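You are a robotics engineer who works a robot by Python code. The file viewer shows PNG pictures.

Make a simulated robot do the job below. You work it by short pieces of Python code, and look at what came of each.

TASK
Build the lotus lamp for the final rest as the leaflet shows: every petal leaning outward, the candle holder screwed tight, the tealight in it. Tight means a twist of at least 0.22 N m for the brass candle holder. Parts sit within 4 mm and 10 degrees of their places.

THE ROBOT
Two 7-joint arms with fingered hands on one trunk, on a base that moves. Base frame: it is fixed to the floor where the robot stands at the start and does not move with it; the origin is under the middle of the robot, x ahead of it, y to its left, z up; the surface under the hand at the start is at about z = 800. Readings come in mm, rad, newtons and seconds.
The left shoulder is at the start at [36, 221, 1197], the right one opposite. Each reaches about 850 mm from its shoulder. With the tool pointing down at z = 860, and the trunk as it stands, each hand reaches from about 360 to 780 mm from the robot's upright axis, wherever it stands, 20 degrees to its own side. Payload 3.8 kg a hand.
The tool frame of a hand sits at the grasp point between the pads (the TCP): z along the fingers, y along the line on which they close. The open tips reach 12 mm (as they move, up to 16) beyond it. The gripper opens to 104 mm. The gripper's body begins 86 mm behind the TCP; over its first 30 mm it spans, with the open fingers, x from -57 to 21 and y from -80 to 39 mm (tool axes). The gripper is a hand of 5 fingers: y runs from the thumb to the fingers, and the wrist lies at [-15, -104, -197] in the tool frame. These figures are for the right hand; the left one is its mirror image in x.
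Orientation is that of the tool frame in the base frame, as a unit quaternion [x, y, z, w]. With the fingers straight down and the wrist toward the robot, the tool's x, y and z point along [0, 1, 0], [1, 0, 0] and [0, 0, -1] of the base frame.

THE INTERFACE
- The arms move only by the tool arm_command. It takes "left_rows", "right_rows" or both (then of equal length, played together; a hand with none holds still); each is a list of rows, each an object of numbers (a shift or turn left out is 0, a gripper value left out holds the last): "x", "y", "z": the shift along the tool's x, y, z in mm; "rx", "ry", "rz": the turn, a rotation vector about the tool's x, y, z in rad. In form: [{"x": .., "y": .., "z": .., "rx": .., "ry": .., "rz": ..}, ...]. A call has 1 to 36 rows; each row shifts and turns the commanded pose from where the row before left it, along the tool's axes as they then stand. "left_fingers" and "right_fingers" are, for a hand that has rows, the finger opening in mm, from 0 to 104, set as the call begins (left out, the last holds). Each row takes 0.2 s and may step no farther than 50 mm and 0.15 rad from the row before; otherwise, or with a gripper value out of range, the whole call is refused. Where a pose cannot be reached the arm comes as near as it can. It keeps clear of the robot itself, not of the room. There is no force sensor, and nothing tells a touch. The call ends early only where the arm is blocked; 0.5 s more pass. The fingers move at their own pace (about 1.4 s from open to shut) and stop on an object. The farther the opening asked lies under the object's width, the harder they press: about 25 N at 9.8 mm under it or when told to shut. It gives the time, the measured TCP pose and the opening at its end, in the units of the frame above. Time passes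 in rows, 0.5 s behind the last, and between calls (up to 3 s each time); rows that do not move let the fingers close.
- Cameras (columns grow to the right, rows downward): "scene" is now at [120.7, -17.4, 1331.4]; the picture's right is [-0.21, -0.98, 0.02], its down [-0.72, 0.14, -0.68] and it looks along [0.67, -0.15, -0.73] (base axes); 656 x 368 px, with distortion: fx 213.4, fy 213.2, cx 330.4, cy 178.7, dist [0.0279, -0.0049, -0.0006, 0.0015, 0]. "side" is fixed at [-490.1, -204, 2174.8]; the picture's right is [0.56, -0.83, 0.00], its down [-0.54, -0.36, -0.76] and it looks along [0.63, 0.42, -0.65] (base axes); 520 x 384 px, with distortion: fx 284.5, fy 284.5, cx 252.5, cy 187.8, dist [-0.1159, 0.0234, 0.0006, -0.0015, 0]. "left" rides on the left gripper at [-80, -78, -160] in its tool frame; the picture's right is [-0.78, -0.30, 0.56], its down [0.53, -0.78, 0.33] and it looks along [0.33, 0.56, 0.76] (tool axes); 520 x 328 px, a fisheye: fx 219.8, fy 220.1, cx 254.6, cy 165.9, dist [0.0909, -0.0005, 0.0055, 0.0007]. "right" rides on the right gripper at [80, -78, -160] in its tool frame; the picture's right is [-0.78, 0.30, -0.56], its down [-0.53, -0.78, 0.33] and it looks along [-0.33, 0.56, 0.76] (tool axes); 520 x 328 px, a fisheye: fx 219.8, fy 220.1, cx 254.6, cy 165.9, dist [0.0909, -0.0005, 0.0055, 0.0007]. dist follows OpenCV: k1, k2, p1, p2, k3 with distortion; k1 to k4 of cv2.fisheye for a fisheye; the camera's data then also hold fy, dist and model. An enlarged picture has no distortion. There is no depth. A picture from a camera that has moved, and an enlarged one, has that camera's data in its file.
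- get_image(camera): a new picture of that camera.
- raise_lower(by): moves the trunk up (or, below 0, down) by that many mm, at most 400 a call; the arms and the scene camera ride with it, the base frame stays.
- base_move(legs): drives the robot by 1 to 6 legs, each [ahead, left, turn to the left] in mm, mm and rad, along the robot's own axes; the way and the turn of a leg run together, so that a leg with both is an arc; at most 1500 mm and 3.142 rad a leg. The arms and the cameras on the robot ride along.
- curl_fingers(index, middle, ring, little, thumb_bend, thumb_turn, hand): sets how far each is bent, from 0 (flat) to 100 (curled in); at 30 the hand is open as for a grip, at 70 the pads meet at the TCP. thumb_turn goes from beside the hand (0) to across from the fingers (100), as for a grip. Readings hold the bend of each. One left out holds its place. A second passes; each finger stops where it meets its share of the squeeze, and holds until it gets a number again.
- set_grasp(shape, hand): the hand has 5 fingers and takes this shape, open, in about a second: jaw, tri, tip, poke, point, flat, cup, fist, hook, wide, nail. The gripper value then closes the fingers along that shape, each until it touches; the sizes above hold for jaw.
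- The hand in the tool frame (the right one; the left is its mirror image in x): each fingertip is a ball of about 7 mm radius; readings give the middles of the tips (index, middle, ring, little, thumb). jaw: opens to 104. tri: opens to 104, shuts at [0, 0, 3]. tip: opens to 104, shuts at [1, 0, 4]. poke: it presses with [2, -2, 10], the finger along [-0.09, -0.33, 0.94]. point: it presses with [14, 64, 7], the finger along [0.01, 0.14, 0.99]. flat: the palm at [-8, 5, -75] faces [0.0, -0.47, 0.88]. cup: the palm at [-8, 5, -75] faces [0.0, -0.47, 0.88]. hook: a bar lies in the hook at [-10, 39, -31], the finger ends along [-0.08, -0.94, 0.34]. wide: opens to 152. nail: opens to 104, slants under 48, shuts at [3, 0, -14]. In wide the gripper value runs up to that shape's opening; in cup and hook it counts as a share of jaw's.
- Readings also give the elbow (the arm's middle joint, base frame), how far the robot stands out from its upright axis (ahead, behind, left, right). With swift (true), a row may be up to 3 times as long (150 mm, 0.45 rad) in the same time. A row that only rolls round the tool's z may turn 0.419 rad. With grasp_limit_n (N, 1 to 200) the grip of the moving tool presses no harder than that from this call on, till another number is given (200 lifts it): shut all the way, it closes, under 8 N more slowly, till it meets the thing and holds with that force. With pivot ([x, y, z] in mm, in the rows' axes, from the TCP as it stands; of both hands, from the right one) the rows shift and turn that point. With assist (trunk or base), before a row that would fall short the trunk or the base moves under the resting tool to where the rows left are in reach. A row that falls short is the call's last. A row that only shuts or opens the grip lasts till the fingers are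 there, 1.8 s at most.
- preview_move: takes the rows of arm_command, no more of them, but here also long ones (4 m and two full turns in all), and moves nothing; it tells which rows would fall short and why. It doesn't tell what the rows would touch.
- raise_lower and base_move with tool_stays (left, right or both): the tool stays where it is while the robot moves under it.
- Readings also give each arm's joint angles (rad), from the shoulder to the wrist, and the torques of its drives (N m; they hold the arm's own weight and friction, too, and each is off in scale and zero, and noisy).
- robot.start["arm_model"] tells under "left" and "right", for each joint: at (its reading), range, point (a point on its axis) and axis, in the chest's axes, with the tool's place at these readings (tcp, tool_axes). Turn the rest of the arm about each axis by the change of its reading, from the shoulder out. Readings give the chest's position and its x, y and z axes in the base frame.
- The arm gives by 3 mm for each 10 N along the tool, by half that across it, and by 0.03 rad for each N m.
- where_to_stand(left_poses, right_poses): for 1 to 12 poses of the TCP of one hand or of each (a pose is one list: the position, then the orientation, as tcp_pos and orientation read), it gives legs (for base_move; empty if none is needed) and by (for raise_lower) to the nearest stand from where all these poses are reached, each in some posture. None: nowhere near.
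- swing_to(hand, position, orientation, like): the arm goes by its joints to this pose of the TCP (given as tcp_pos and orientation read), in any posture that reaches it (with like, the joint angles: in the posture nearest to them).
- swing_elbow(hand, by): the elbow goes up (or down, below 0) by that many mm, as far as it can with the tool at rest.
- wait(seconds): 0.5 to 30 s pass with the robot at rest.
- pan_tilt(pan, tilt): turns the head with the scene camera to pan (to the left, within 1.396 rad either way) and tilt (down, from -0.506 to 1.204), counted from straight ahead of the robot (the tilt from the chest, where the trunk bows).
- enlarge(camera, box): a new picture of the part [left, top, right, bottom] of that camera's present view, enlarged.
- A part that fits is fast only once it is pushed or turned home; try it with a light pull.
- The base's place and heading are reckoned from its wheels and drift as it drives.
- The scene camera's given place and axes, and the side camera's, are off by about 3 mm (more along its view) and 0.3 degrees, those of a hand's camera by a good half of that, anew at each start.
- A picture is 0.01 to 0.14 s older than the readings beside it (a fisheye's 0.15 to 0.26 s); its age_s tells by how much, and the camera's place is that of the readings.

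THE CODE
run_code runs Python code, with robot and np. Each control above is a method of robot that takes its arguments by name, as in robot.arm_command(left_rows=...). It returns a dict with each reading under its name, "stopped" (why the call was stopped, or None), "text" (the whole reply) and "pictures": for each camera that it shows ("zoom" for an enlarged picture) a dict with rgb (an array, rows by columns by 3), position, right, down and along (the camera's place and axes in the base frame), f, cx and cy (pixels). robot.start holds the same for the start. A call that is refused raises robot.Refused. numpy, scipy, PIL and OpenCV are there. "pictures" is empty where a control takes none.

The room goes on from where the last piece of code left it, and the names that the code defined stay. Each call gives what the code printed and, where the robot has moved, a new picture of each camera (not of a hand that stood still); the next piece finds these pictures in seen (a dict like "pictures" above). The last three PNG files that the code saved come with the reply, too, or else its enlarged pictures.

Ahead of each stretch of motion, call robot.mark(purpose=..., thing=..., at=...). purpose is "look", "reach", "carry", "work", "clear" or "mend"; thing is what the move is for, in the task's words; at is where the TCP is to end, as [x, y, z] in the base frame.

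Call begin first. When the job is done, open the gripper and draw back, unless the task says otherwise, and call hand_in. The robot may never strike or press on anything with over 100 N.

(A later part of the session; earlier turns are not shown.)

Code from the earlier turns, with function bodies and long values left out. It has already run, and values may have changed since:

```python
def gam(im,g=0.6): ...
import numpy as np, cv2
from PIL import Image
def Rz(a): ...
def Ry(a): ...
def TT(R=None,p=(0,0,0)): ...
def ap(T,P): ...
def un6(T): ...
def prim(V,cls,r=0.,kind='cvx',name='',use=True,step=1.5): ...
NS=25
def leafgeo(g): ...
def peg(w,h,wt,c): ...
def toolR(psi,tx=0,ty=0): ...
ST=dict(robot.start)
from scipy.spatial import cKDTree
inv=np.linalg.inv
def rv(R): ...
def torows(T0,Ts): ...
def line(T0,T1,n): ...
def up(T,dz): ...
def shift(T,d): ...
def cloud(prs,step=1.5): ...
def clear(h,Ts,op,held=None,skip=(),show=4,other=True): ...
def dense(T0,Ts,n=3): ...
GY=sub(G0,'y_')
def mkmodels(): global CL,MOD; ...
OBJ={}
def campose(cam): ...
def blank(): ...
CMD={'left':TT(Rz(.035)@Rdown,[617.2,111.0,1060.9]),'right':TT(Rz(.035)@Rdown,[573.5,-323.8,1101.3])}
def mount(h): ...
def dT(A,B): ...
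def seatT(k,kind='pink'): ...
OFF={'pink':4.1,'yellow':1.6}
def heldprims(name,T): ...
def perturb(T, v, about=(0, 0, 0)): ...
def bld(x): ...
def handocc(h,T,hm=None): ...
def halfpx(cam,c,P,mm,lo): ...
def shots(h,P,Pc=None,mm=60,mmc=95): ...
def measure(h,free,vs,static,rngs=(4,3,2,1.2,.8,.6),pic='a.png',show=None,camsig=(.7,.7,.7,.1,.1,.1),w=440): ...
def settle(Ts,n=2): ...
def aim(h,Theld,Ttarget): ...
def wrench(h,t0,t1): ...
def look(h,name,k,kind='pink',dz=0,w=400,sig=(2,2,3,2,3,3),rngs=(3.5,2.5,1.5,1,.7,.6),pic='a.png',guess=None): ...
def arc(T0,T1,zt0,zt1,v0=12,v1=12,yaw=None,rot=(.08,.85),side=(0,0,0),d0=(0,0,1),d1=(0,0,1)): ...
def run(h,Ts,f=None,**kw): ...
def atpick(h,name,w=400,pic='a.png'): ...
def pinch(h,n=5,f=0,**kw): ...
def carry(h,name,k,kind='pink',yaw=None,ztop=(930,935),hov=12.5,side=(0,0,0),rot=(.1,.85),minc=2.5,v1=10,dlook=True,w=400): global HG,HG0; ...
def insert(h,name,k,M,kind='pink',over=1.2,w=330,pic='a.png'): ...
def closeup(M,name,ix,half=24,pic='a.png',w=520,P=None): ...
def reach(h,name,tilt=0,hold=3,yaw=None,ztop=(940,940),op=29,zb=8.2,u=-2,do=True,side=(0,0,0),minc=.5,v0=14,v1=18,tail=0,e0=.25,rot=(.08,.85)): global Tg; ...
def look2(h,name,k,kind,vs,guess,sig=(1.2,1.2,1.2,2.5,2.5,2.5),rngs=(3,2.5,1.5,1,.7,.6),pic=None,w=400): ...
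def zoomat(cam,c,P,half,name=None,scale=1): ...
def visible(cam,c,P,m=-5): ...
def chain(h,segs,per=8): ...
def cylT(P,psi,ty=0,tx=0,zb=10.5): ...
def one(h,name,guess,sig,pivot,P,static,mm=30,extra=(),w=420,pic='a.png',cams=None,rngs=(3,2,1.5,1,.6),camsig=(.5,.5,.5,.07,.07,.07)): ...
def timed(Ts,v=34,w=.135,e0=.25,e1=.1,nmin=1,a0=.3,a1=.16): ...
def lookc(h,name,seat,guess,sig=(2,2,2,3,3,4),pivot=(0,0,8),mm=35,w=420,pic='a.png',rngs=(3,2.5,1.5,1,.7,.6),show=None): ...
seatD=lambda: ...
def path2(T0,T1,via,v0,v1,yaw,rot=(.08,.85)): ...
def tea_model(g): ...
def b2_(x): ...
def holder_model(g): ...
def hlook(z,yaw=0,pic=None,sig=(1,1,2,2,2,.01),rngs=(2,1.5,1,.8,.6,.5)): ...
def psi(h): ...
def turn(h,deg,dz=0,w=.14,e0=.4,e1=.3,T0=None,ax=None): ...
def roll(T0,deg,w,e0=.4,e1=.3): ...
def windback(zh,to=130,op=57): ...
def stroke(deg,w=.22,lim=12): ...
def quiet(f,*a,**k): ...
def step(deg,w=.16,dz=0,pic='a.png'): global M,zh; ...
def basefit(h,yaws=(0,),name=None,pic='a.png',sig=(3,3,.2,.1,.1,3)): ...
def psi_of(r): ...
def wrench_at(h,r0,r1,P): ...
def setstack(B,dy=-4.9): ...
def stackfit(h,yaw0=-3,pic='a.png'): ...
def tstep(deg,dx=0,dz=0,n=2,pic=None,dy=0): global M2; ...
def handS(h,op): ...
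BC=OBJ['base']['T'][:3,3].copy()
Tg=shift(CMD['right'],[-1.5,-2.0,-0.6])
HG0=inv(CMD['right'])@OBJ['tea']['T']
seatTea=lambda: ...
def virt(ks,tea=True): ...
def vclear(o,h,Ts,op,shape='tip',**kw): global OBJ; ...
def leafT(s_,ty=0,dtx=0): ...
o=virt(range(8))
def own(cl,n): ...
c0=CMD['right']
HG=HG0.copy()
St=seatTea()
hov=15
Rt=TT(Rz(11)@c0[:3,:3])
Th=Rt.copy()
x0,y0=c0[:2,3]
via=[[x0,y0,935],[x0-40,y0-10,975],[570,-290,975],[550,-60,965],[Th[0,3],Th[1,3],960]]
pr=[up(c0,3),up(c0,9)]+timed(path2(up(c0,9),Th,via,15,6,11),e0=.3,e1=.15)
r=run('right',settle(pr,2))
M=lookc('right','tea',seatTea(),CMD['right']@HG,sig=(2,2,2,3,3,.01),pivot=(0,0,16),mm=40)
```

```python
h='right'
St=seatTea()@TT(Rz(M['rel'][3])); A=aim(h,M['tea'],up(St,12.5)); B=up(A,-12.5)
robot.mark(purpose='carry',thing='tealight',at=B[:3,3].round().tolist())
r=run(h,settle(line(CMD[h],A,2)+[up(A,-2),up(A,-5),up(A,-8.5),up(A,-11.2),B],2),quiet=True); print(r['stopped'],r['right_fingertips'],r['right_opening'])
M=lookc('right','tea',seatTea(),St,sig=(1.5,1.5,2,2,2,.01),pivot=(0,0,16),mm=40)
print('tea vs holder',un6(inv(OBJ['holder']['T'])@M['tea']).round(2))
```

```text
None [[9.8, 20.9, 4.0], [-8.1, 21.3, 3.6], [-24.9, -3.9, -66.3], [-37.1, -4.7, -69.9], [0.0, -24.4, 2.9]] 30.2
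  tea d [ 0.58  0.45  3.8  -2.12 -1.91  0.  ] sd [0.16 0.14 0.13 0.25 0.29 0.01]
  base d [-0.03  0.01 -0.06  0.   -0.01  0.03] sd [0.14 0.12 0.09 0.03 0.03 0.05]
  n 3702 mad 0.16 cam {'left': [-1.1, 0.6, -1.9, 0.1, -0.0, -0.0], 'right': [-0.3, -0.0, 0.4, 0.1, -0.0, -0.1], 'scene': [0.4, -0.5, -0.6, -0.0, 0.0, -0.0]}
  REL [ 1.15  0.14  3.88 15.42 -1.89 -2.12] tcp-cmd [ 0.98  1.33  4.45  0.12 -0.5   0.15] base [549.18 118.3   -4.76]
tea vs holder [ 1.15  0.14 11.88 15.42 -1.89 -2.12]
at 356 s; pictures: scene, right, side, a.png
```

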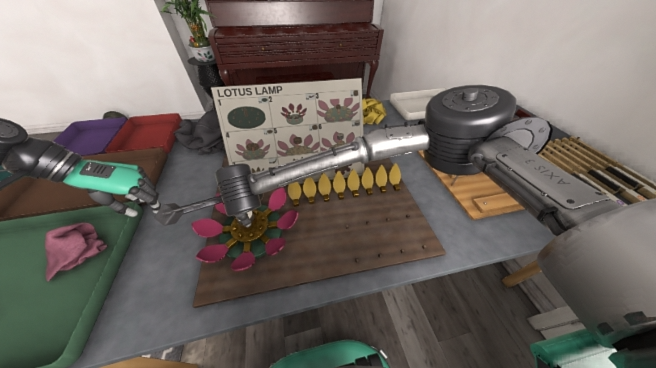

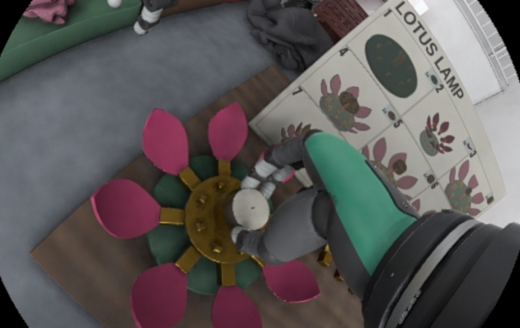

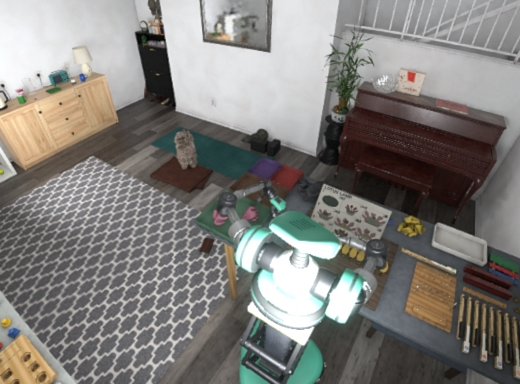

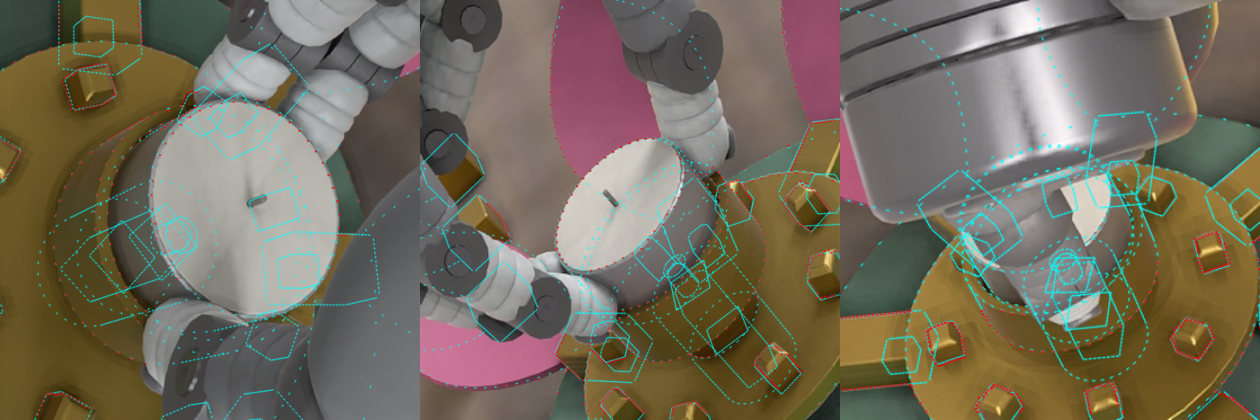

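```python
P=ap(OBJ['holder']['T'],[0,0,20]); ims=[]
for cam in ('left','right'):
    c=campose(cam); z=zoomat(cam,c,P,halfpx(cam,c,P,42,24)); im=gam(z['rgb'],.6); H_,W0=im.shape[:2]; im=im[:,(W0-H_)//2:][:,:H_] if W0>H_ else im
    ims.append(cv2.resize(im,(700,700),interpolation=cv2.INTER_CUBIC))
Image.fromarray(np.hstack(ims)).save('a.png')
print(np.round(ST['right_joint torques'],2))
```

```text
[11.63 -0.42  5.18  0.93  0.11  0.01 -0.08]
at 356 s; pictures: a.png
```

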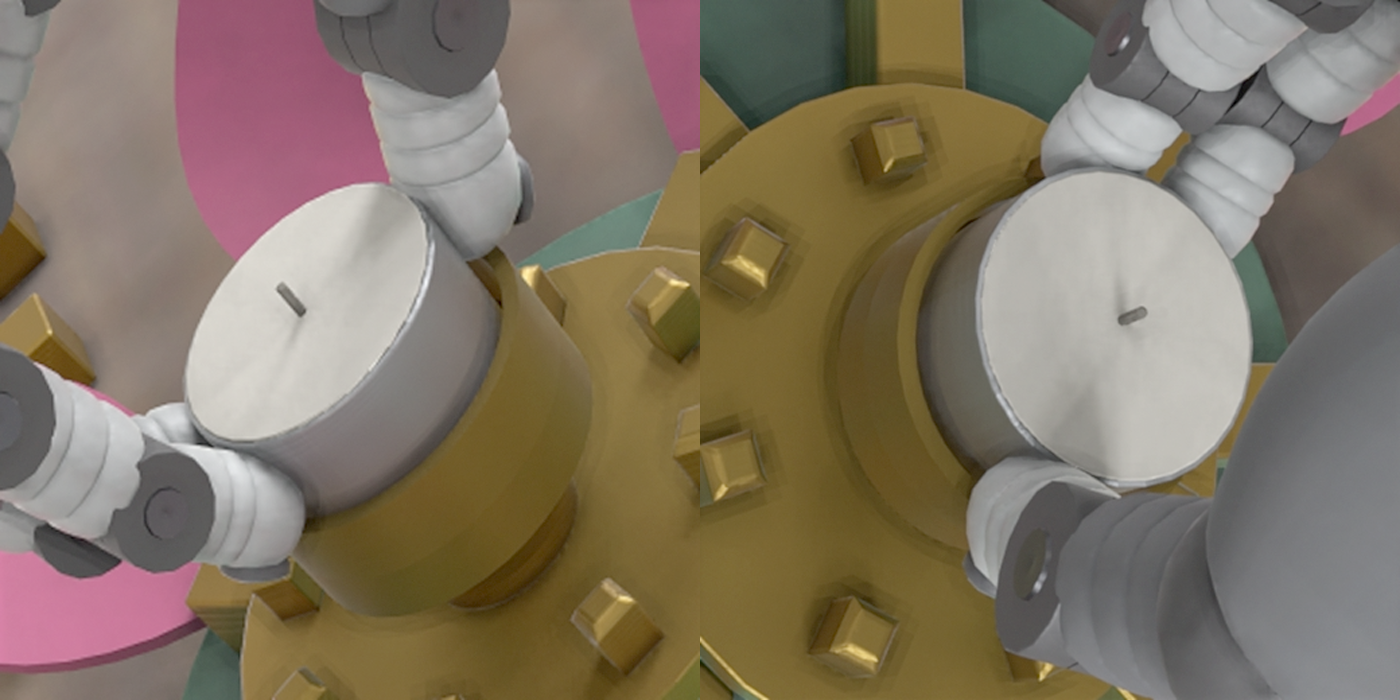

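```python
h='right'
robot.mark(purpose='carry',thing='tealight',at=up(CMD[h],3.8)[:3,3].round().tolist())
r=run(h,line(CMD[h],up(CMD[h],3.8),2),quiet=True); print(r['right_tcp_pos'],r['right_opening'])
robot.mark(purpose='clear',thing='tealight',at=CMD[h][:3,3].round().tolist())
r=run(h,[CMD[h]]*3,41,quiet=True); print(r['stopped'],r['right_fingertips'],r['right_opening'])
M=lookc('right','tea',seatTea(),St,sig=(1.5,1.5,2,2,2,.01),pivot=(0,0,16),mm=40)
print('tea vs holder',un6(inv(OBJ['holder']['T'])@M['tea']).round(2))
```

```text
[549.2, 118.3, 891.4] 30.3
None [[9.1, 28.1, 4.0], [-9.2, 27.2, 4.2], [-24.6, -8.3, -56.4], [-36.3, -7.5, -61.6], [0.4, -28.8, 3.4]] 40.6
  tea d [-0.59  0.84  0.17 -1.15 -1.52 -0.  ] sd [0.16 0.15 0.13 0.26 0.29 0.01]
  base d [ 0.1   0.09 -0.04 -0.01 -0.   -0.03] sd [0.15 0.12 0.09 0.03 0.03 0.05]
  n 3740 mad 0.17 cam {'left': [-0.8, 0.8, -1.3, 0.1, -0.0, -0.0], 'right': [0.7, 0.7, -0.5, 0.1, 0.0, -0.1], 'scene': [0.3, -0.3, -0.6, 0.0, 0.0, 0.0]}
  REL [-0.35  0.35  0.28 15.43 -1.5  -1.15] tcp-cmd [ 0.06  1.77  0.14 -0.06 -0.19  0.17] base [549.29 118.38  -4.79]
tea vs holder [-0.35  0.35  8.28 15.43 -1.5  -1.15]
at 359 s; pictures: scene, right, side, a.png
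```

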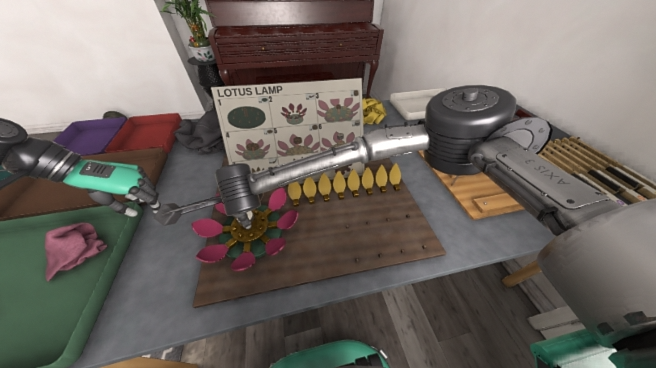

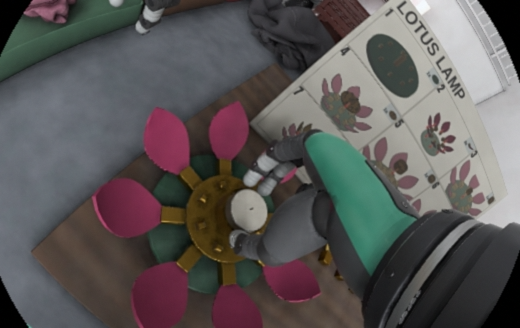

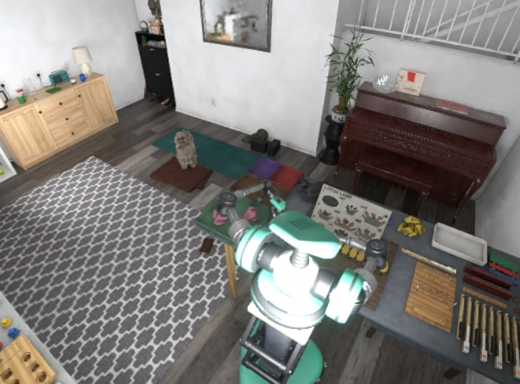

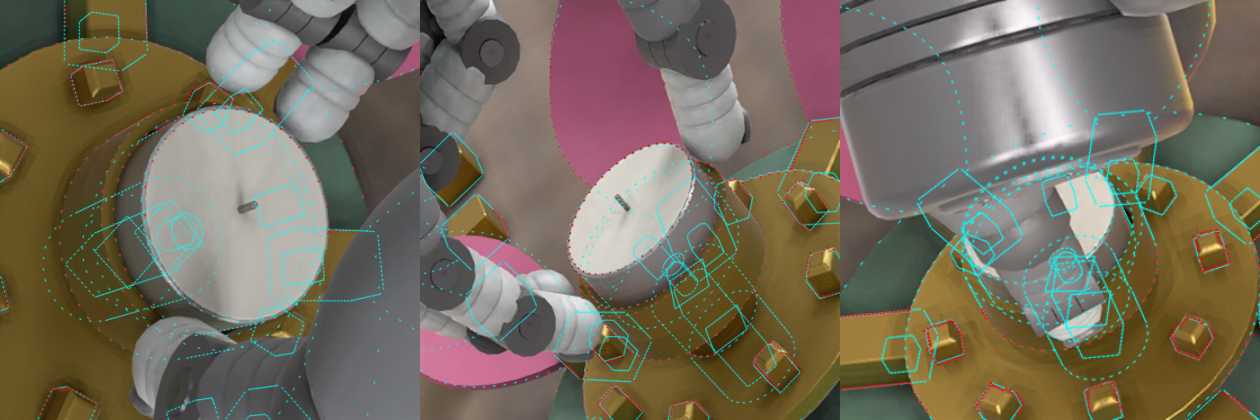

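```python
OBJ['tea']['T']=M['tea'].copy(); OBJ['tea']['on']=True
def leafT(s_,ty=0,dtx=0,zc=5.5):
    u,z,a,w=leafgeo(GY); S=np.linspace(0,1,NS); p=np.array([np.interp(s_,S,u),0,np.interp(s_,S,z)]); b=90-np.degrees(np.interp(s_,S,a))
    R=Ry(b+dtx)@toolR(0)@Ry(ty); return TT(R,p-R[:,2]*zc)
BIAS={'right':np.array([1.3,2.,.8]),'left':np.array([1.,-.5,1.])}
DL=np.array([.33,0,.944])
def yreach(h,name,ty,s_=.6,op=32,hold=0,yaw=None,ztop=(950,950),v0=14,v1=38,d0=(0,0,1),side=(0,0,0),rot=(.08,.85),do=True,minc=2.5,tail=2,e0=.25,skip0=(),dtx=0):
    global Tg
    Tg=shift(OBJ[name]['T']@leafT(s_,ty,dtx),-BIAS[h]); c0=CMD[h]
    pr=timed(arc(c0,Tg,*ztop,v0,v1,yaw,rot,side=side,d0=d0,d1=OBJ[name]['T'][:3,:3]@DL),e0=e0,e1=.15)
    cl=[c for c in clear(h,dense(c0,pr),op,show=12) if not(c[1] in skip0 and int(c[3][3:])<6)][:5]; print(len(pr),cl)
    pr=settle([c0]*hold+pr,tail)
    if not run(h,pr,prev=True) or cl[0][0]<minc or not do: print('NOT RUN'); return False
    robot.mark(purpose='reach',thing='yellow petal',at=Tg[:3,3].round().tolist())
    run(h,pr,op); return True
# which pegs can the right hand serve along a continuous way? long preview rows from here
def longprev(h,Ts):
    t=robot.preview_move(**{h+'_rows':torows(CMD[h],Ts)})['text']; return ' | '.join(l for l in t.split('\n') if 'fingertips' not in l)
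def ypath(name,k,ty,yaw,s_=.6,rot=(.1,.85),zt=(960,960),side=(0,0,0)):
    G=leafT(s_,ty); A=OBJ[name]['T']@G; B=seatT(k,'yellow')@G
    return A,arc(A,B,*zt,14,14,yaw,rot,side)
for k,yaw,ty in [(7,-33,15),(6,-78,-15),(6,-78,0),(0,12,30),(5,-123,15),(5,-123,-45),(4,-168,-30),(4,192,-30),(3,147,-30),(2,102,-45)]:
    A,P_=ypath('Y7',k,ty,yaw); print(k,yaw,ty,longprev('right',[up(CMD['right'],50),up(A,80),A]+chain('right',[P_],12))[:330])
```

```text
7 -33 15 every row is in reach
6 -78 -15 every row is in reach
6 -78 0 every row is in reach
0 12 30 every row is in reach
5 -123 15 right hand would fall short: row 11, 12, 13, 14, 15 (row 11: joint 6, 7 at its end (1 is at the shoulder); short by 63.0 mm and 0.349 rad; another posture of the arm reaches the last pose; with assist the robot looks for a place from which the rows are in reach)
5 -123 -45 every row is in reach
4 -168 -30 right hand would fall short: row 11, 12, 13, 14, 15 (row 11: joint 5, 7 at its end (1 is at the shoulder); short by 13.0 mm and 0.087 rad; another posture of the arm reaches the last pose; with assist the robot looks for a place from which the rows are in reach)
4 192 -30 every row is in reach
3 147 -30 every row is in reach
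2 102 -45 every row is in reach
at 359 s; pictures: scene, side
```

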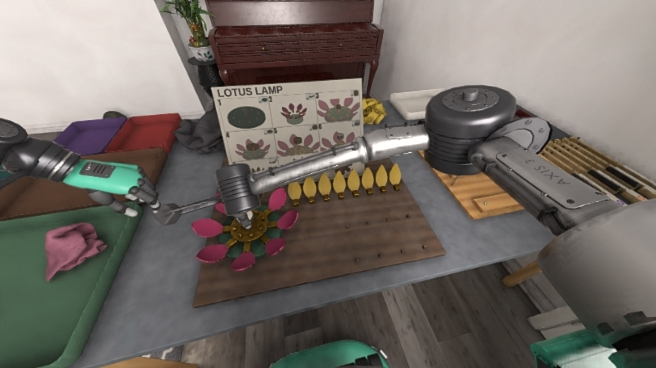

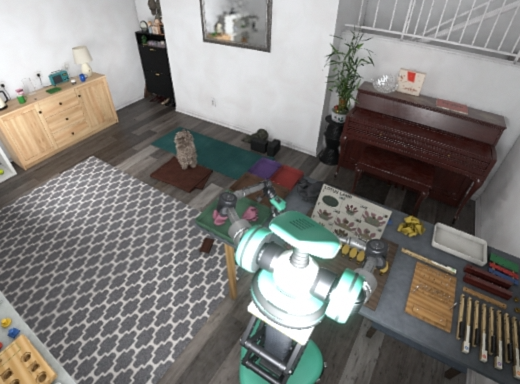

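```python
for nm,k,yaw,ty in [('Y0',2,102,15),('Y0',2,102,0),('Y0',2,102,-15),('Y0',2,-258,-30),('Y0',2,-258,0),('Y1',1,57,0),('Y1',1,57,-15),('Y3',1,57,-30),('Y2',3,-213,-15),('Y2',3,-213,-30),('Y3',4,-168,-30),('Y2',4,-168,-15),('Y3',5,-123,-30),('Y4',5,-123,-30),('Y4',6,-78,-30),('Y3',0,12,-30),('Y4',0,12,-40)]:
    A,P_=ypath(nm,k,ty,yaw); print(nm,k,yaw,ty,longprev('left',[up(CMD['left'],50),up(A,80),A]+chain('left',[P_],12))[:200])
blank()
```

```text
Y0 2 102 15 every row is in reach
Y0 2 102 0 every row is in reach
Y0 2 102 -15 every row is in reach
Y0 2 -258 -30 left hand would fall short: row 11, 12, 13, 14, 15 (row 11: the arm would meet the other arm; short by 32.0 mm and 0.611 rad; another posture of the arm reaches the last pose; with assist the robot lo
Y0 2 -258 0 left hand would fall short: row 11, 12, 13, 14, 15 (row 11: joint 7 at its end (1 is at the shoulder); short by 10.0 mm and 0.192 rad; another posture of the arm reaches the last pose; with assist the
Y1 1 57 0 every row is in reach
Y1 1 57 -15 every row is in reach
Y3 1 57 -30 every row is in reach
Y2 3 -213 -15 left hand would fall short: row 11, 12, 13, 14, 15 (row 11: the arm would meet the other arm; short by 42.0 mm and 0.524 rad; the last pose is in reach with the trunk moved by -100.0 mm; with assist t
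Y2 3 -213 -30 left hand would fall short: row 11, 12, 13, 14, 15 (row 11: the arm would meet the other arm; short by 25.0 mm and 0.314 rad; the last pose is in reach with the trunk moved by -100.0 mm; with assist t
Y3 4 -168 -30 left hand would fall short: row 13, 14, 15 (row 13: the arm would meet the other arm; short by 9.0 mm and 0.0 rad; another posture of the arm reaches the last pose; with assist the robot looks for a p
Y2 4 -168 -15 left hand would fall short: row 12, 13, 14, 15 (row 12: the arm would meet the other arm; short by 30.0 mm and 0.157 rad; the last pose is in reach with the trunk moved by 150.0 mm; with assist the ro
Y3 5 -123 -30 every row is in reach
Y4 5 -123 -30 every row is in reach
Y4 6 -78 -30 every row is in reach
Y3 0 12 -30 every row is in reach
Y4 0 12 -40 every row is in reach
at 359 s; pictures: scene, side, z.png
```

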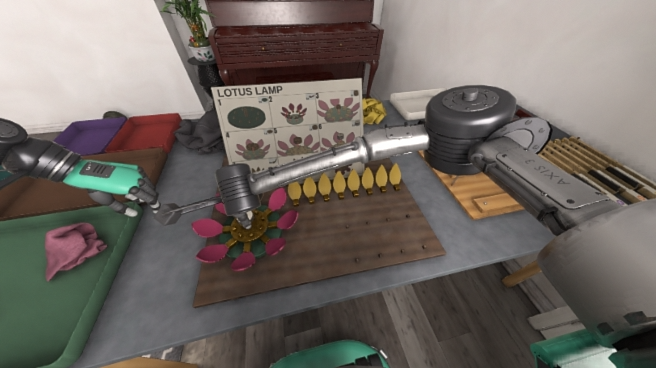

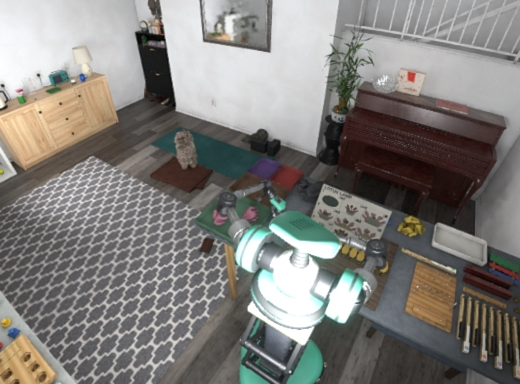

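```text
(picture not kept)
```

```python
def ypick(h,name,w=420,pic='a.png'):
    P=ap(OBJ[name]['T'],[25,0,32]); vs=shots(h,P); st=[n for n in OBJ if n!=name and n!='leaflet' and np.linalg.norm(OBJ[n]['T'][:3,3]-P)<140]
    M=measure(h,{name:(OBJ[name]['T'],[.3,.3,.1,.4,.4,.7],(0,0,0),[])},vs,st,w=w,pic=pic,camsig=(1,1,1,.12,.12,.12))
    u,z,a,w_=leafgeo(GY); Lp=ap(inv(M['tcp'])@M[name],np.c_[u,0*u,z]); i=np.argsort(Lp[:,2]); 
    M['leaf']=np.array([np.interp(5.5,Lp[i,2],Lp[i,j]) for j in (0,1)]+[np.interp(5.5,Lp[i,2],np.linspace(0,1,NS)[i])])
    print('  tcp-cmd',dT(M['tcp'],CMD[h]),'leaf mid in tool at z=5.5 (x,y,s)',M['leaf'].round(2)); return M
ok=yreach('right','Y7',15,op=41,hold=0,yaw=-15,ztop=(960,965),v0=16,skip0=('tea','holder'),side=(-15,0,0))
if ok: M=ypick('right','Y7'); print(ST['right_fingertips'])
```

```text
21 [(17.9, 'Y7', 'middle', 'row56'), (23.8, 'table', 'indexnail', 'row62'), (24.4, 'disc', 'thumbnail', 'row0'), (27.6, 'Y6', 'index', 'row62'), (27.9, 'base', 'middle', 'row0')]
preview 23 rows: every row is in reach
t 363.6 stopped None
 right [655.0, -330.6, 858.5] op 40.6 q [ 1.47  0.95 -1.65  1.18  1.73 -1.05  0.3 ] elbow [ 323. -443. 1156.] ["right joints allow a turn about the tool's z of: [1.571, -0.873]"]
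  right off by [ 1.99  1.1  -0.02] [-0.04 -0.    0.44]
  Y7 d [-0.    0.02 -0.04  0.06 -0.03 -0.12] sd [0.1  0.11 0.08 0.19 0.15 0.2 ]
  n 654 mad 0.10 cam {'left': [-0.5, 0.0, -0.3, 0.1, -0.1, -0.1], 'right': [-0.3, -1.4, 0.2, 0.0, 0.0, -0.0], 'scene': [0.2, 0.0, -0.3, 0.0, -0.0, 0.0]}
  tcp-cmd [ 3.29  1.01  0.11 -0.06 -0.06  0.42] leaf mid in tool at z=5.5 (x,y,s) [ 0.96 -2.11  0.61]
[[9.1, 28.1, 4.0], [-9.2, 27.2, 4.2], [-25.1, -7.2, -55.6], [-36.3, -7.5, -61.6], [0.4, -28.8, 3.4]]
at 364 s; pictures: scene, right, side, a.png
```

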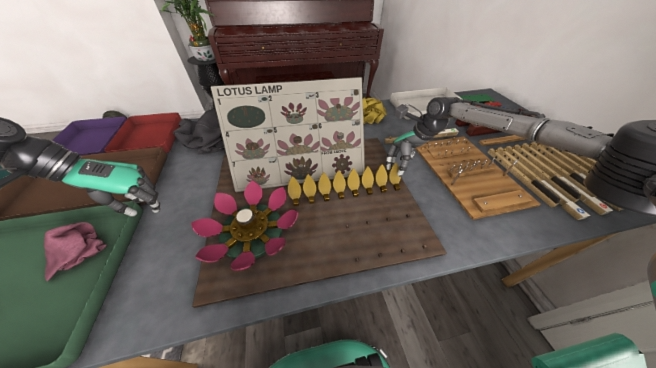

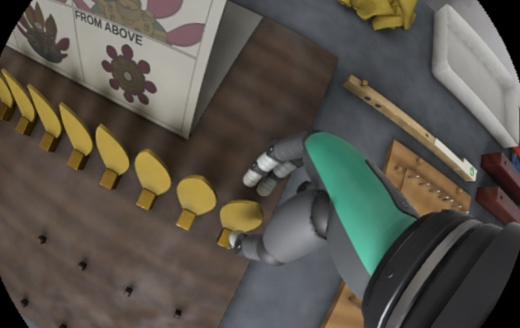

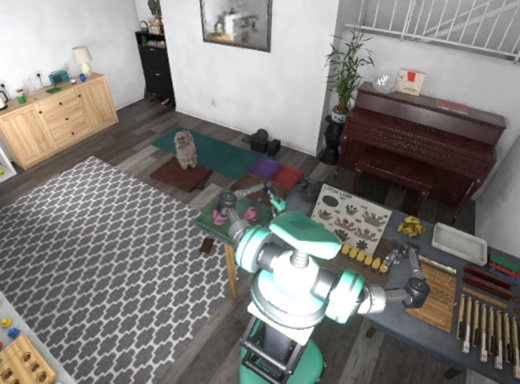

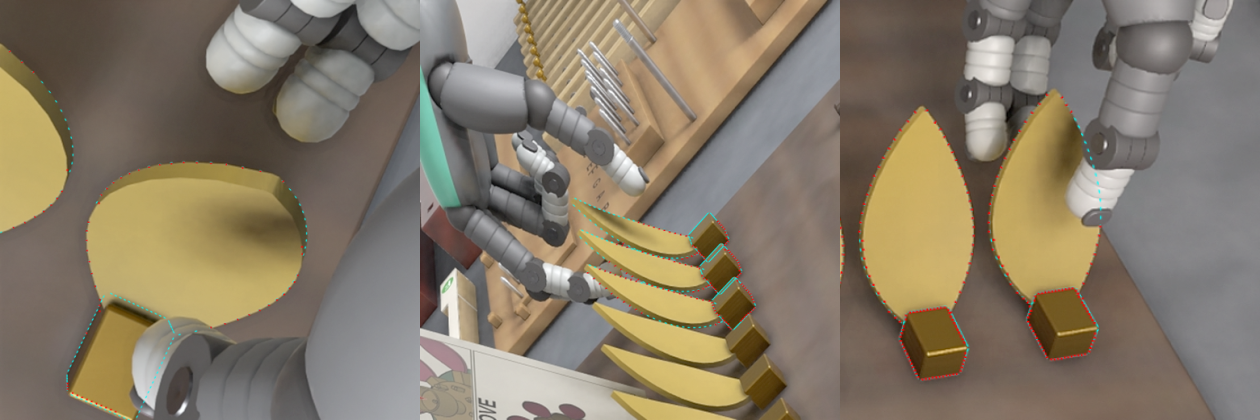

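```python
h='right'; Tg=CMD[h]@TT(None,[1.9,-2.2,0])
robot.mark(purpose='reach',thing='yellow petal',at=Tg[:3,3].round().tolist())
run(h,line(CMD[h],Tg,2),quiet=True)
r=pinch(h,5,0,grasp_limit_n=10); print(r['right_fingertips'][:2],r['right_fingertips'][4])
def ypick2(h,name,w=420,pic='a.png'):
    P=ap(OBJ[name]['T'],[25,0,32]); vs=shots(h,P); st=[n for n in OBJ if n!=name and n!='leaflet' and np.linalg.norm(OBJ[n]['T'][:3,3]-P)<140]
    M=measure(h,{name:(OBJ[name]['T'],[.5,.5,1,2,2,2],(0,0,4),[])},vs,st,w=w,pic=pic,camsig=(1,1,1,.12,.12,.12))
    u,z,a,w_=leafgeo(GY); Lp=ap(inv(M['tcp'])@M[name],np.c_[u,0*u,z]); i=np.argsort(Lp[:,2]); 
    M['leaf']=np.array([np.interp(5.5,Lp[i,2],Lp[i,j]) for j in (0,1)]+[np.interp(5.5,Lp[i,2],np.linspace(0,1,NS)[i])])
    print('  tcp-cmd',dT(M['tcp'],CMD[h]),'leaf mid in tool at z=5.5 (x,y,s)',M['leaf'].round(2)); return M
M=ypick2(h,'Y7')
```

```text
pinch None 0.0 [8.3, 7.1, 4.0] [-0.2, -6.6, 3.1]
[[8.3, 7.1, 4.0], [-7.7, 6.5, 3.7]] [-0.2, -6.6, 3.1]
  Y7 d [ 0.16 -0.1   0.05 -1.64  0.79 -2.32] sd [0.11 0.12 0.16 0.29 0.19 0.23]
  n 648 mad 0.10 cam {'left': [-0.6, -0.2, -0.3, 0.1, -0.1, -0.0], 'right': [1.9, -1.0, -0.3, -0.0, 0.1, -0.0], 'scene': [0.2, 0.0, -0.2, 0.0, -0.0, 0.0]}
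  tcp-cmd [ 3.59  1.11  1.02 -0.13 -0.2   0.34] leaf mid in tool at z=5.5 (x,y,s) [-1.36  1.04  0.62]
at 367 s; pictures: scene, right, side, a.png
```

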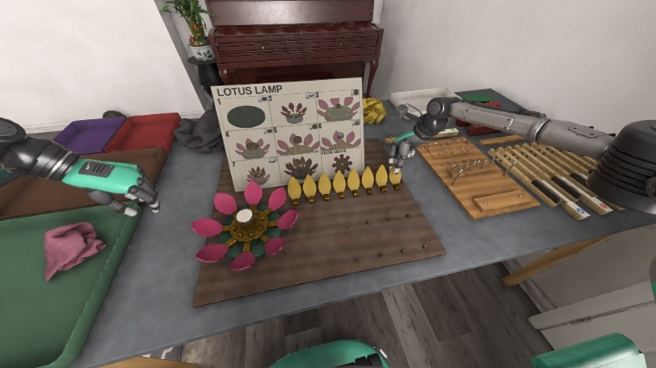

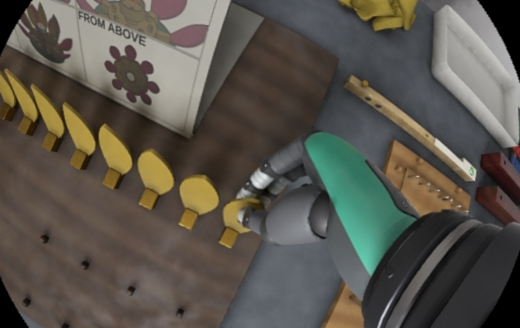

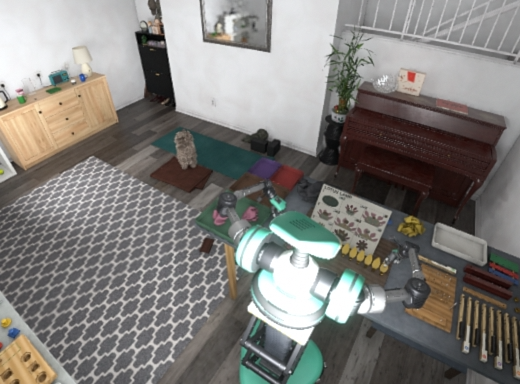

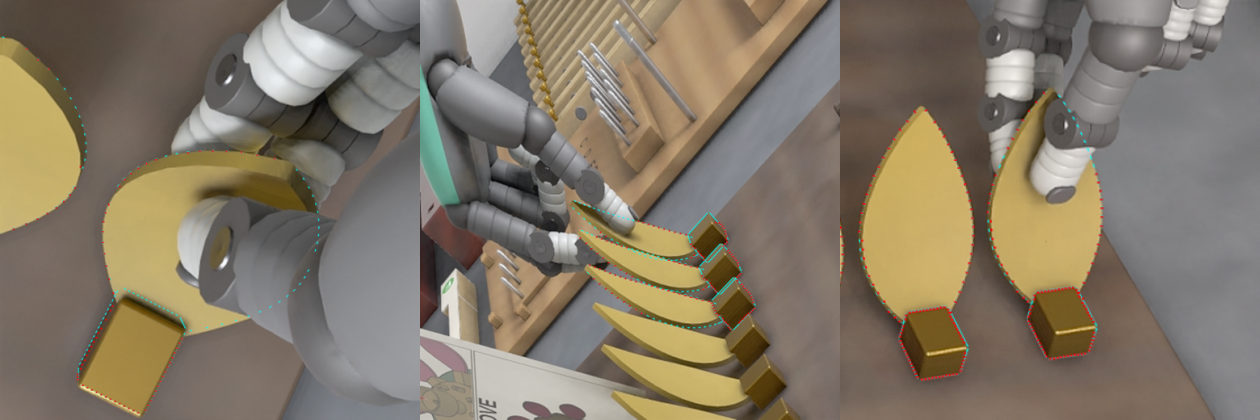

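```python
c0=CMD[h].copy(); T0=OBJ['Y7']['T'].copy(); HG0=inv(c0)@T0
robot.mark(purpose='carry',thing='yellow petal',at=(seatT(7,'yellow')@inv(HG0))[:3,3].round().tolist())
r=run(h,settle([up(c0,2.5),up(c0,6),up(c0,10),up(c0,14)],2),quiet=True); print(r['stopped'],r['right_fingertips'][:2],r['right_fingertips'][4])
def yheld(h,name,guess,sig=(1.5,1.5,1.5,4,4,4),w=420,pic='a.png'):
    P=ap(guess,[20,0,25]); vs=shots(h,P); st=[n for n in OBJ if n!=name and n!='leaflet' and np.linalg.norm(OBJ[n]['T'][:3,3]-P)<160]
    return measure(h,{name:(guess,sig,(35,0,44),[])},vs,st,w=w,pic=pic,camsig=(1,1,1,.12,.12,.12),rngs=(5,4,3,2,1.2,.8,.6))
M=yheld(h,'Y7',up(M['Y7'],14)); D=inv(HG0)@inv(CMD[h])@M['Y7']
print('in-hand: foot',D[:3,3].round(2),'rot',np.degrees(rv(D[:3,:3])).round(2),'tcp-cmd',dT(M['tcp'],CMD[h]))
```

```text
None [[8.3, 7.1, 4.0], [-8.4, 5.2, 4.1]] [-0.2, -6.6, 3.1]
  Y7 d [-0.37 -0.33 -0.17 -0.06  1.54 -2.28] sd [0.12 0.15 0.18 0.3  0.21 0.24]
  n 769 mad 0.09 cam {'left': [-0.6, 0.3, -0.5, 0.1, -0.1, -0.0], 'right': [0.6, -1.1, -0.5, 0.0, 0.1, 0.0], 'scene': [0.3, -0.0, -0.1, 0.0, -0.0, -0.0]}
in-hand: foot [-1.36  0.92  0.83] rot [-1.68  2.3  -4.62] tcp-cmd [ 3.67  0.86  1.08  0.01 -0.3   0.41]
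at 368 s; pictures: scene, right, side, a.png
```

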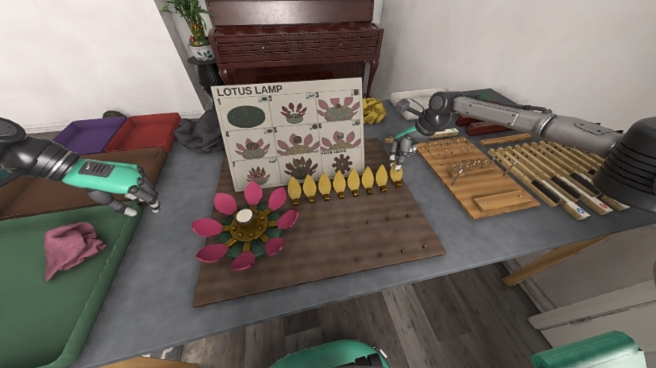

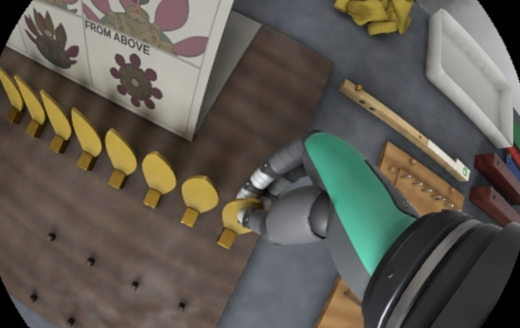

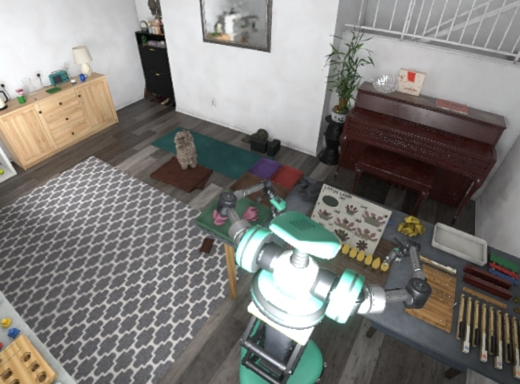

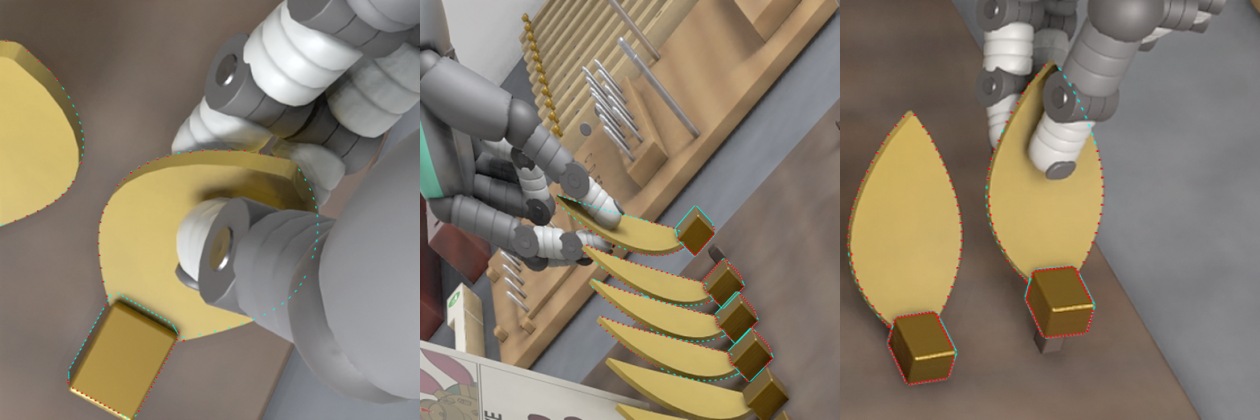

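```python
MOD['wpeg']=[prim(peg(6.85,8.8,4.6,2.0),'any',name='wpeg',step=.6)]; Q=cloud(MOD['wpeg']); CL['wpeg']=(Q,cKDTree(Q))
TY7=T0.copy(); Hh=M['Y7'].copy(); sv=OBJ['Y7']['T']; OBJ['Y7']['T']=Hh
OBJ['wp']=dict(m='wpeg',T=T0@TT(None,[-1.6,0,0]))
P=ap(OBJ['wp']['T'],[0,0,4]); vs=[]
for cam in ('left','scene'):
    c=campose(cam); vs.append(zoomat(cam,c,P,halfpx(cam,c,P,60,24)))
Mw=measure(h,{'wp':(OBJ['wp']['T'],[1.5,1,.1,.1,.1,1],(0,0,0),[])},vs,['Y7','Y6','Y5'],camsig=(1,1,1,.12,.12,.12),pic=None,rngs=(2,1.5,1,.7))
print(un6(inv(T0)@Mw['wp']).round(2)); closeup(Mw,'wp',[0,1],half=22,P=P)
del OBJ['wp']; OBJ['Y7']['T']=sv
```

```text
wp d [ 0.26  0.24  0.01 -0.   -0.    0.12] sd [0.14 0.19 0.09 0.1  0.1  0.94]
  n 520 mad 0.11 cam {'left': [-0.6, -0.3, -0.3, 0.1, -0.1, -0.0], 'scene': [0.2, -0.0, -0.2, -0.0, -0.0, -0.0]}
[-1.34  0.24  0.01  0.12 -0.   -0.  ]
at 368 s; pictures: a.png
```

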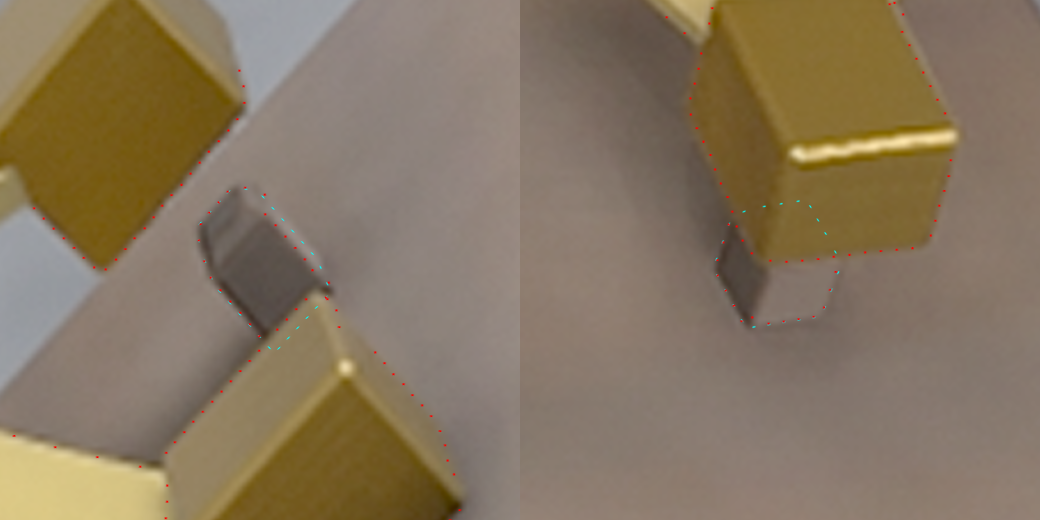

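```python
OFF['yellow']=1.55
def ylook(h,name,k,guess,sig=(2,2,2,3,3,4),rngs=(4,3,2,1.2,.8,.6),w=420,pic='a.png',dsig=(.3,.3,.15,.1,.1,.6),pivot=(0,0,7),vs=None):
    if vs is None: vs=shots(h,ap(guess,[16,0,22]),BC+[0,0,15],mm=52,mmc=95)
    on=[n for n in OBJ if OBJ[n].get('on') and n!=name]; ye=[n for n in on if OBJ[n]['m']=='yellow']; rest=[n for n in on if n not in ye and n!='disc']
    st=[n for n in OBJ if n not in on and n not in(name,'leaflet','base') and np.linalg.norm(OBJ[n]['T'][:2,3]-BC[:2])<260]
    M=measure(h,{name:(guess,sig,pivot,[]),'base':(OBJ['base']['T'],[.3,.3,.1,.03,.03,.3],(0,0,0),rest),'disc':(OBJ['disc']['T'],dsig,(0,0,0),ye)},vs,st,rngs=rngs,w=w,pic=pic)
    for n in on+['base']: OBJ[n]['T']=M[n]
    M['vs']=vs; M['rel']=un6(inv(seatT(k,'yellow'))@M[name]); print('  REL',M['rel'].round(2),'tcp-cmd',dT(M['tcp'],CMD[h]) if 'tcp' in M else '','\n  disc in base',un6(inv(M['base'])@M['disc']).round(2),'base',un6(M['base'])[[0,1,3]].round(2)); return M
def ycarry(h,name,k,HG,yaw,ztop=(965,975),hov=13,side=(0,0,0),rot=(.1,.85),minc=2.5,v0=6,v1=8,lift=(),out=.12,do=True,db=(0,0,0)):
    c0=CMD[h]; S=seatT(k,'yellow'); Th=shift(up(S,hov)@inv(HG),db); pre=[up(c0,z) for z in lift]; s0=pre[-1] if pre else c0
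    d1=S[:3,:3]@np.array([out,0,1]); d1/=np.linalg.norm(d1)
    pr=pre+timed(arc(s0,Th,*ztop,v0,v1,yaw,rot,side,d1=d1),e0=.25,e1=.15)
    cl=clear(h,dense(s0,pr[len(pre):]),4,held=(name,HG),show=5); print(len(pr),cl); pr=settle(pr,2)
    if not run(h,pr,prev=True) or cl[0][0]<minc or not do: print('NOT RUN'); return None
    robot.mark(purpose='carry',thing='yellow petal',at=up(Th,-hov)[:3,3].round().tolist())
    r=run(h,pr); ft=r[h+'_fingertips']; print(' ',ft[0],ft[1],ft[4])
    return ylook(h,name,k,up(S,hov),sig=(3,3,3,4,4,4),rngs=(5,3.5,2.5,1.5,1,.7,.6))
HG=inv(CMD[h])@Hh
M=ycarry('right','Y7',7,HG,-33,ztop=(950,965),side=(-45,0,0),db=(2.7,0,.5))
```

```text
18 [(4.6, 'disc', 'held', 'row53'), (7.0, 'holder', 'held', 'row53'), (10.0, 'Y6', 'held', 'row0'), (11.0, 'tea', 'held', 'row53'), (17.0, 'table', 'held', 'row0')]
preview 20 rows: every row is in reach
t 372.5 stopped None
 right [609.8, 80.7, 910.1] op 0.0 q [ 1.61  0.26 -1.72  1.5   1.22 -1.23  1.96] elbow [ 425. -269. 1178.] ["right joints allow a turn about the tool's z of: [1.222, -1.047]"]
  right off by [-0.45  1.86 -0.51] [-0.11  0.05  0.35]
  [8.3, 7.1, 4.0] [-7.9, 6.5, 4.3] [-0.2, -6.6, 3.1]
  Y7 d [-1.44  2.24  2.17  0.63  1.22  0.28] sd [0.13 0.12 0.1  0.19 0.15 0.24]
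  base d [-0.16  0.06  0.01 -0.    0.01  0.02] sd [0.11 0.09 0.07 0.02 0.03 0.04]
  disc d [-0.09  0.03  0.06  0.02 -0.06  1.18] sd [0.11 0.09 0.08 0.07 0.07 0.06]
  n 4420 mad 0.17 cam {'left': [-0.1, 0.8, -1.1, 0.1, -0.1, -0.0], 'right': [0.7, -1.0, -1.2, 0.1, 0.1, -0.1], 'scene': [0.3, 0.1, -0.8, 0.0, 0.0, 0.0]}
  REL [-1.45  1.59 15.08 -0.89  1.27  0.59] tcp-cmd [ 1.31  0.69  1.12 -0.17 -0.15  0.11] 
  disc in base [-0.42 -0.01 16.4  -4.71 -0.14 -0.16] base [549.13 118.45  -4.77]
at 373 s; pictures: scene, right, side, a.png
```

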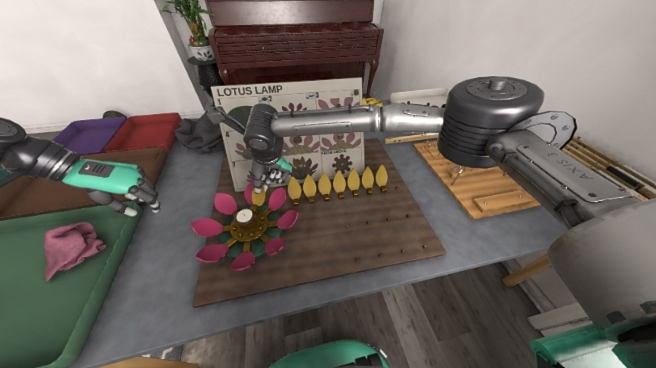

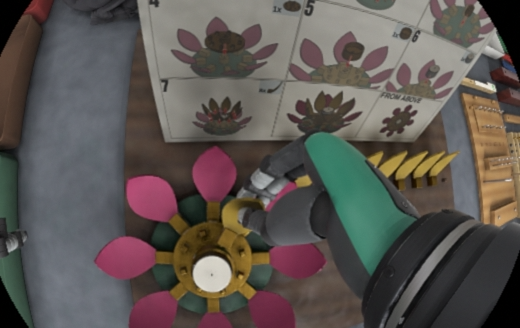

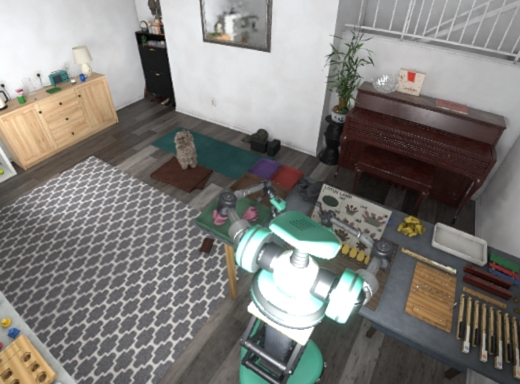

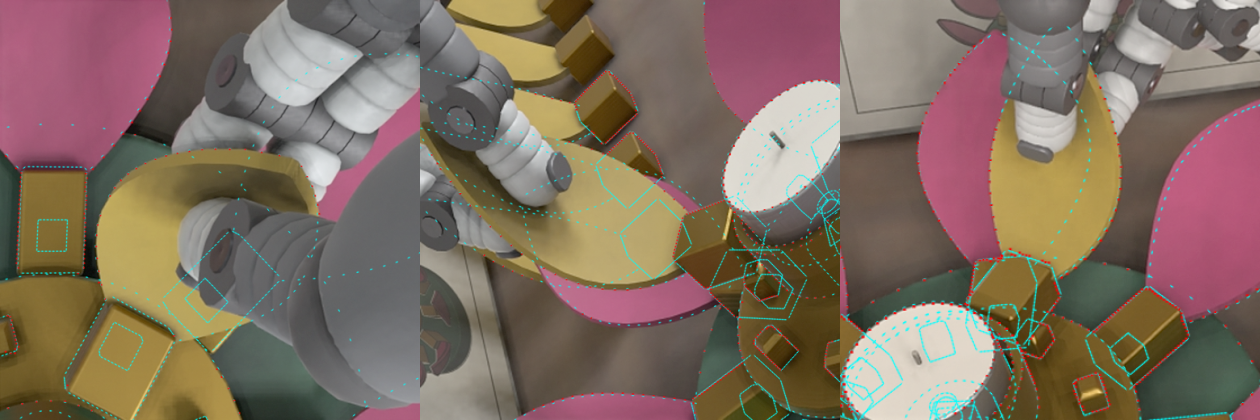

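```python
def yinsert(h,name,k,M,over=.8,w=420,pic='a.png'):
    S=seatT(k,'yellow'); A=aim(h,M[name],up(S,10.5)); B=up(A,-10.5-over)
    robot.mark(purpose='carry',thing='yellow petal',at=B[:3,3].round().tolist())
    r=run(h,settle(line(CMD[h],A,2)+[up(A,-2),up(A,-4.5),up(A,-7.5),up(A,-10),B],2),quiet=True); ft=r[h+'_fingertips']; print(' insert',r['stopped'],ft[0],ft[1],ft[4])
    M=ylook(h,name,k,up(S,.5),sig=(2,2,4,3,3,3),rngs=(5,3.5,2.5,1.5,1,.7,.6),w=w,pic=pic); rel=M['rel']; ok=abs(rel[2])<.9 and np.abs(rel[:2]).max()<1.3 and np.abs(rel[3:]).max()<5
    if ok: OBJ[name]['T']=seatT(k,'yellow'); OBJ[name]['on']=True; OBJ[name]['k']=k
    print(' SEATED' if ok else ' NOT SEATED'); return ok,M
ok,M=yinsert('right','Y7',7,M)
```

```text
insert None [8.3, 7.1, 4.0] [-7.9, 6.5, 4.3] [-0.2, -6.6, 3.1]
  Y7 d [-0.28  0.16 -0.75  0.26  0.84 -0.08] sd [0.12 0.14 0.12 0.18 0.15 0.26]
  base d [-0.02 -0.05  0.01 -0.    0.    0.01] sd [0.11 0.09 0.07 0.02 0.03 0.04]
  disc d [-0.03 -0.01 -0.01  0.04  0.    0.1 ] sd [0.11 0.09 0.08 0.07 0.08 0.07]
  n 4528 mad 0.18 cam {'left': [-0.4, 0.7, -1.8, 0.1, -0.1, -0.0], 'right': [-0.3, 0.4, -0.9, 0.0, 0.1, -0.0], 'scene': [0.2, -0.2, -0.8, 0.0, 0.0, -0.0]}
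  REL [-0.36  0.15 -0.23 -0.18  0.83  0.23] tcp-cmd [ 1.47  0.6   1.3   0.11 -0.17  0.24] 
  disc in base [-0.42  0.03 16.38 -4.61 -0.14 -0.12] base [549.1  118.4   -4.76]
 SEATED
at 374 s; pictures: scene, right, side, a.png
```

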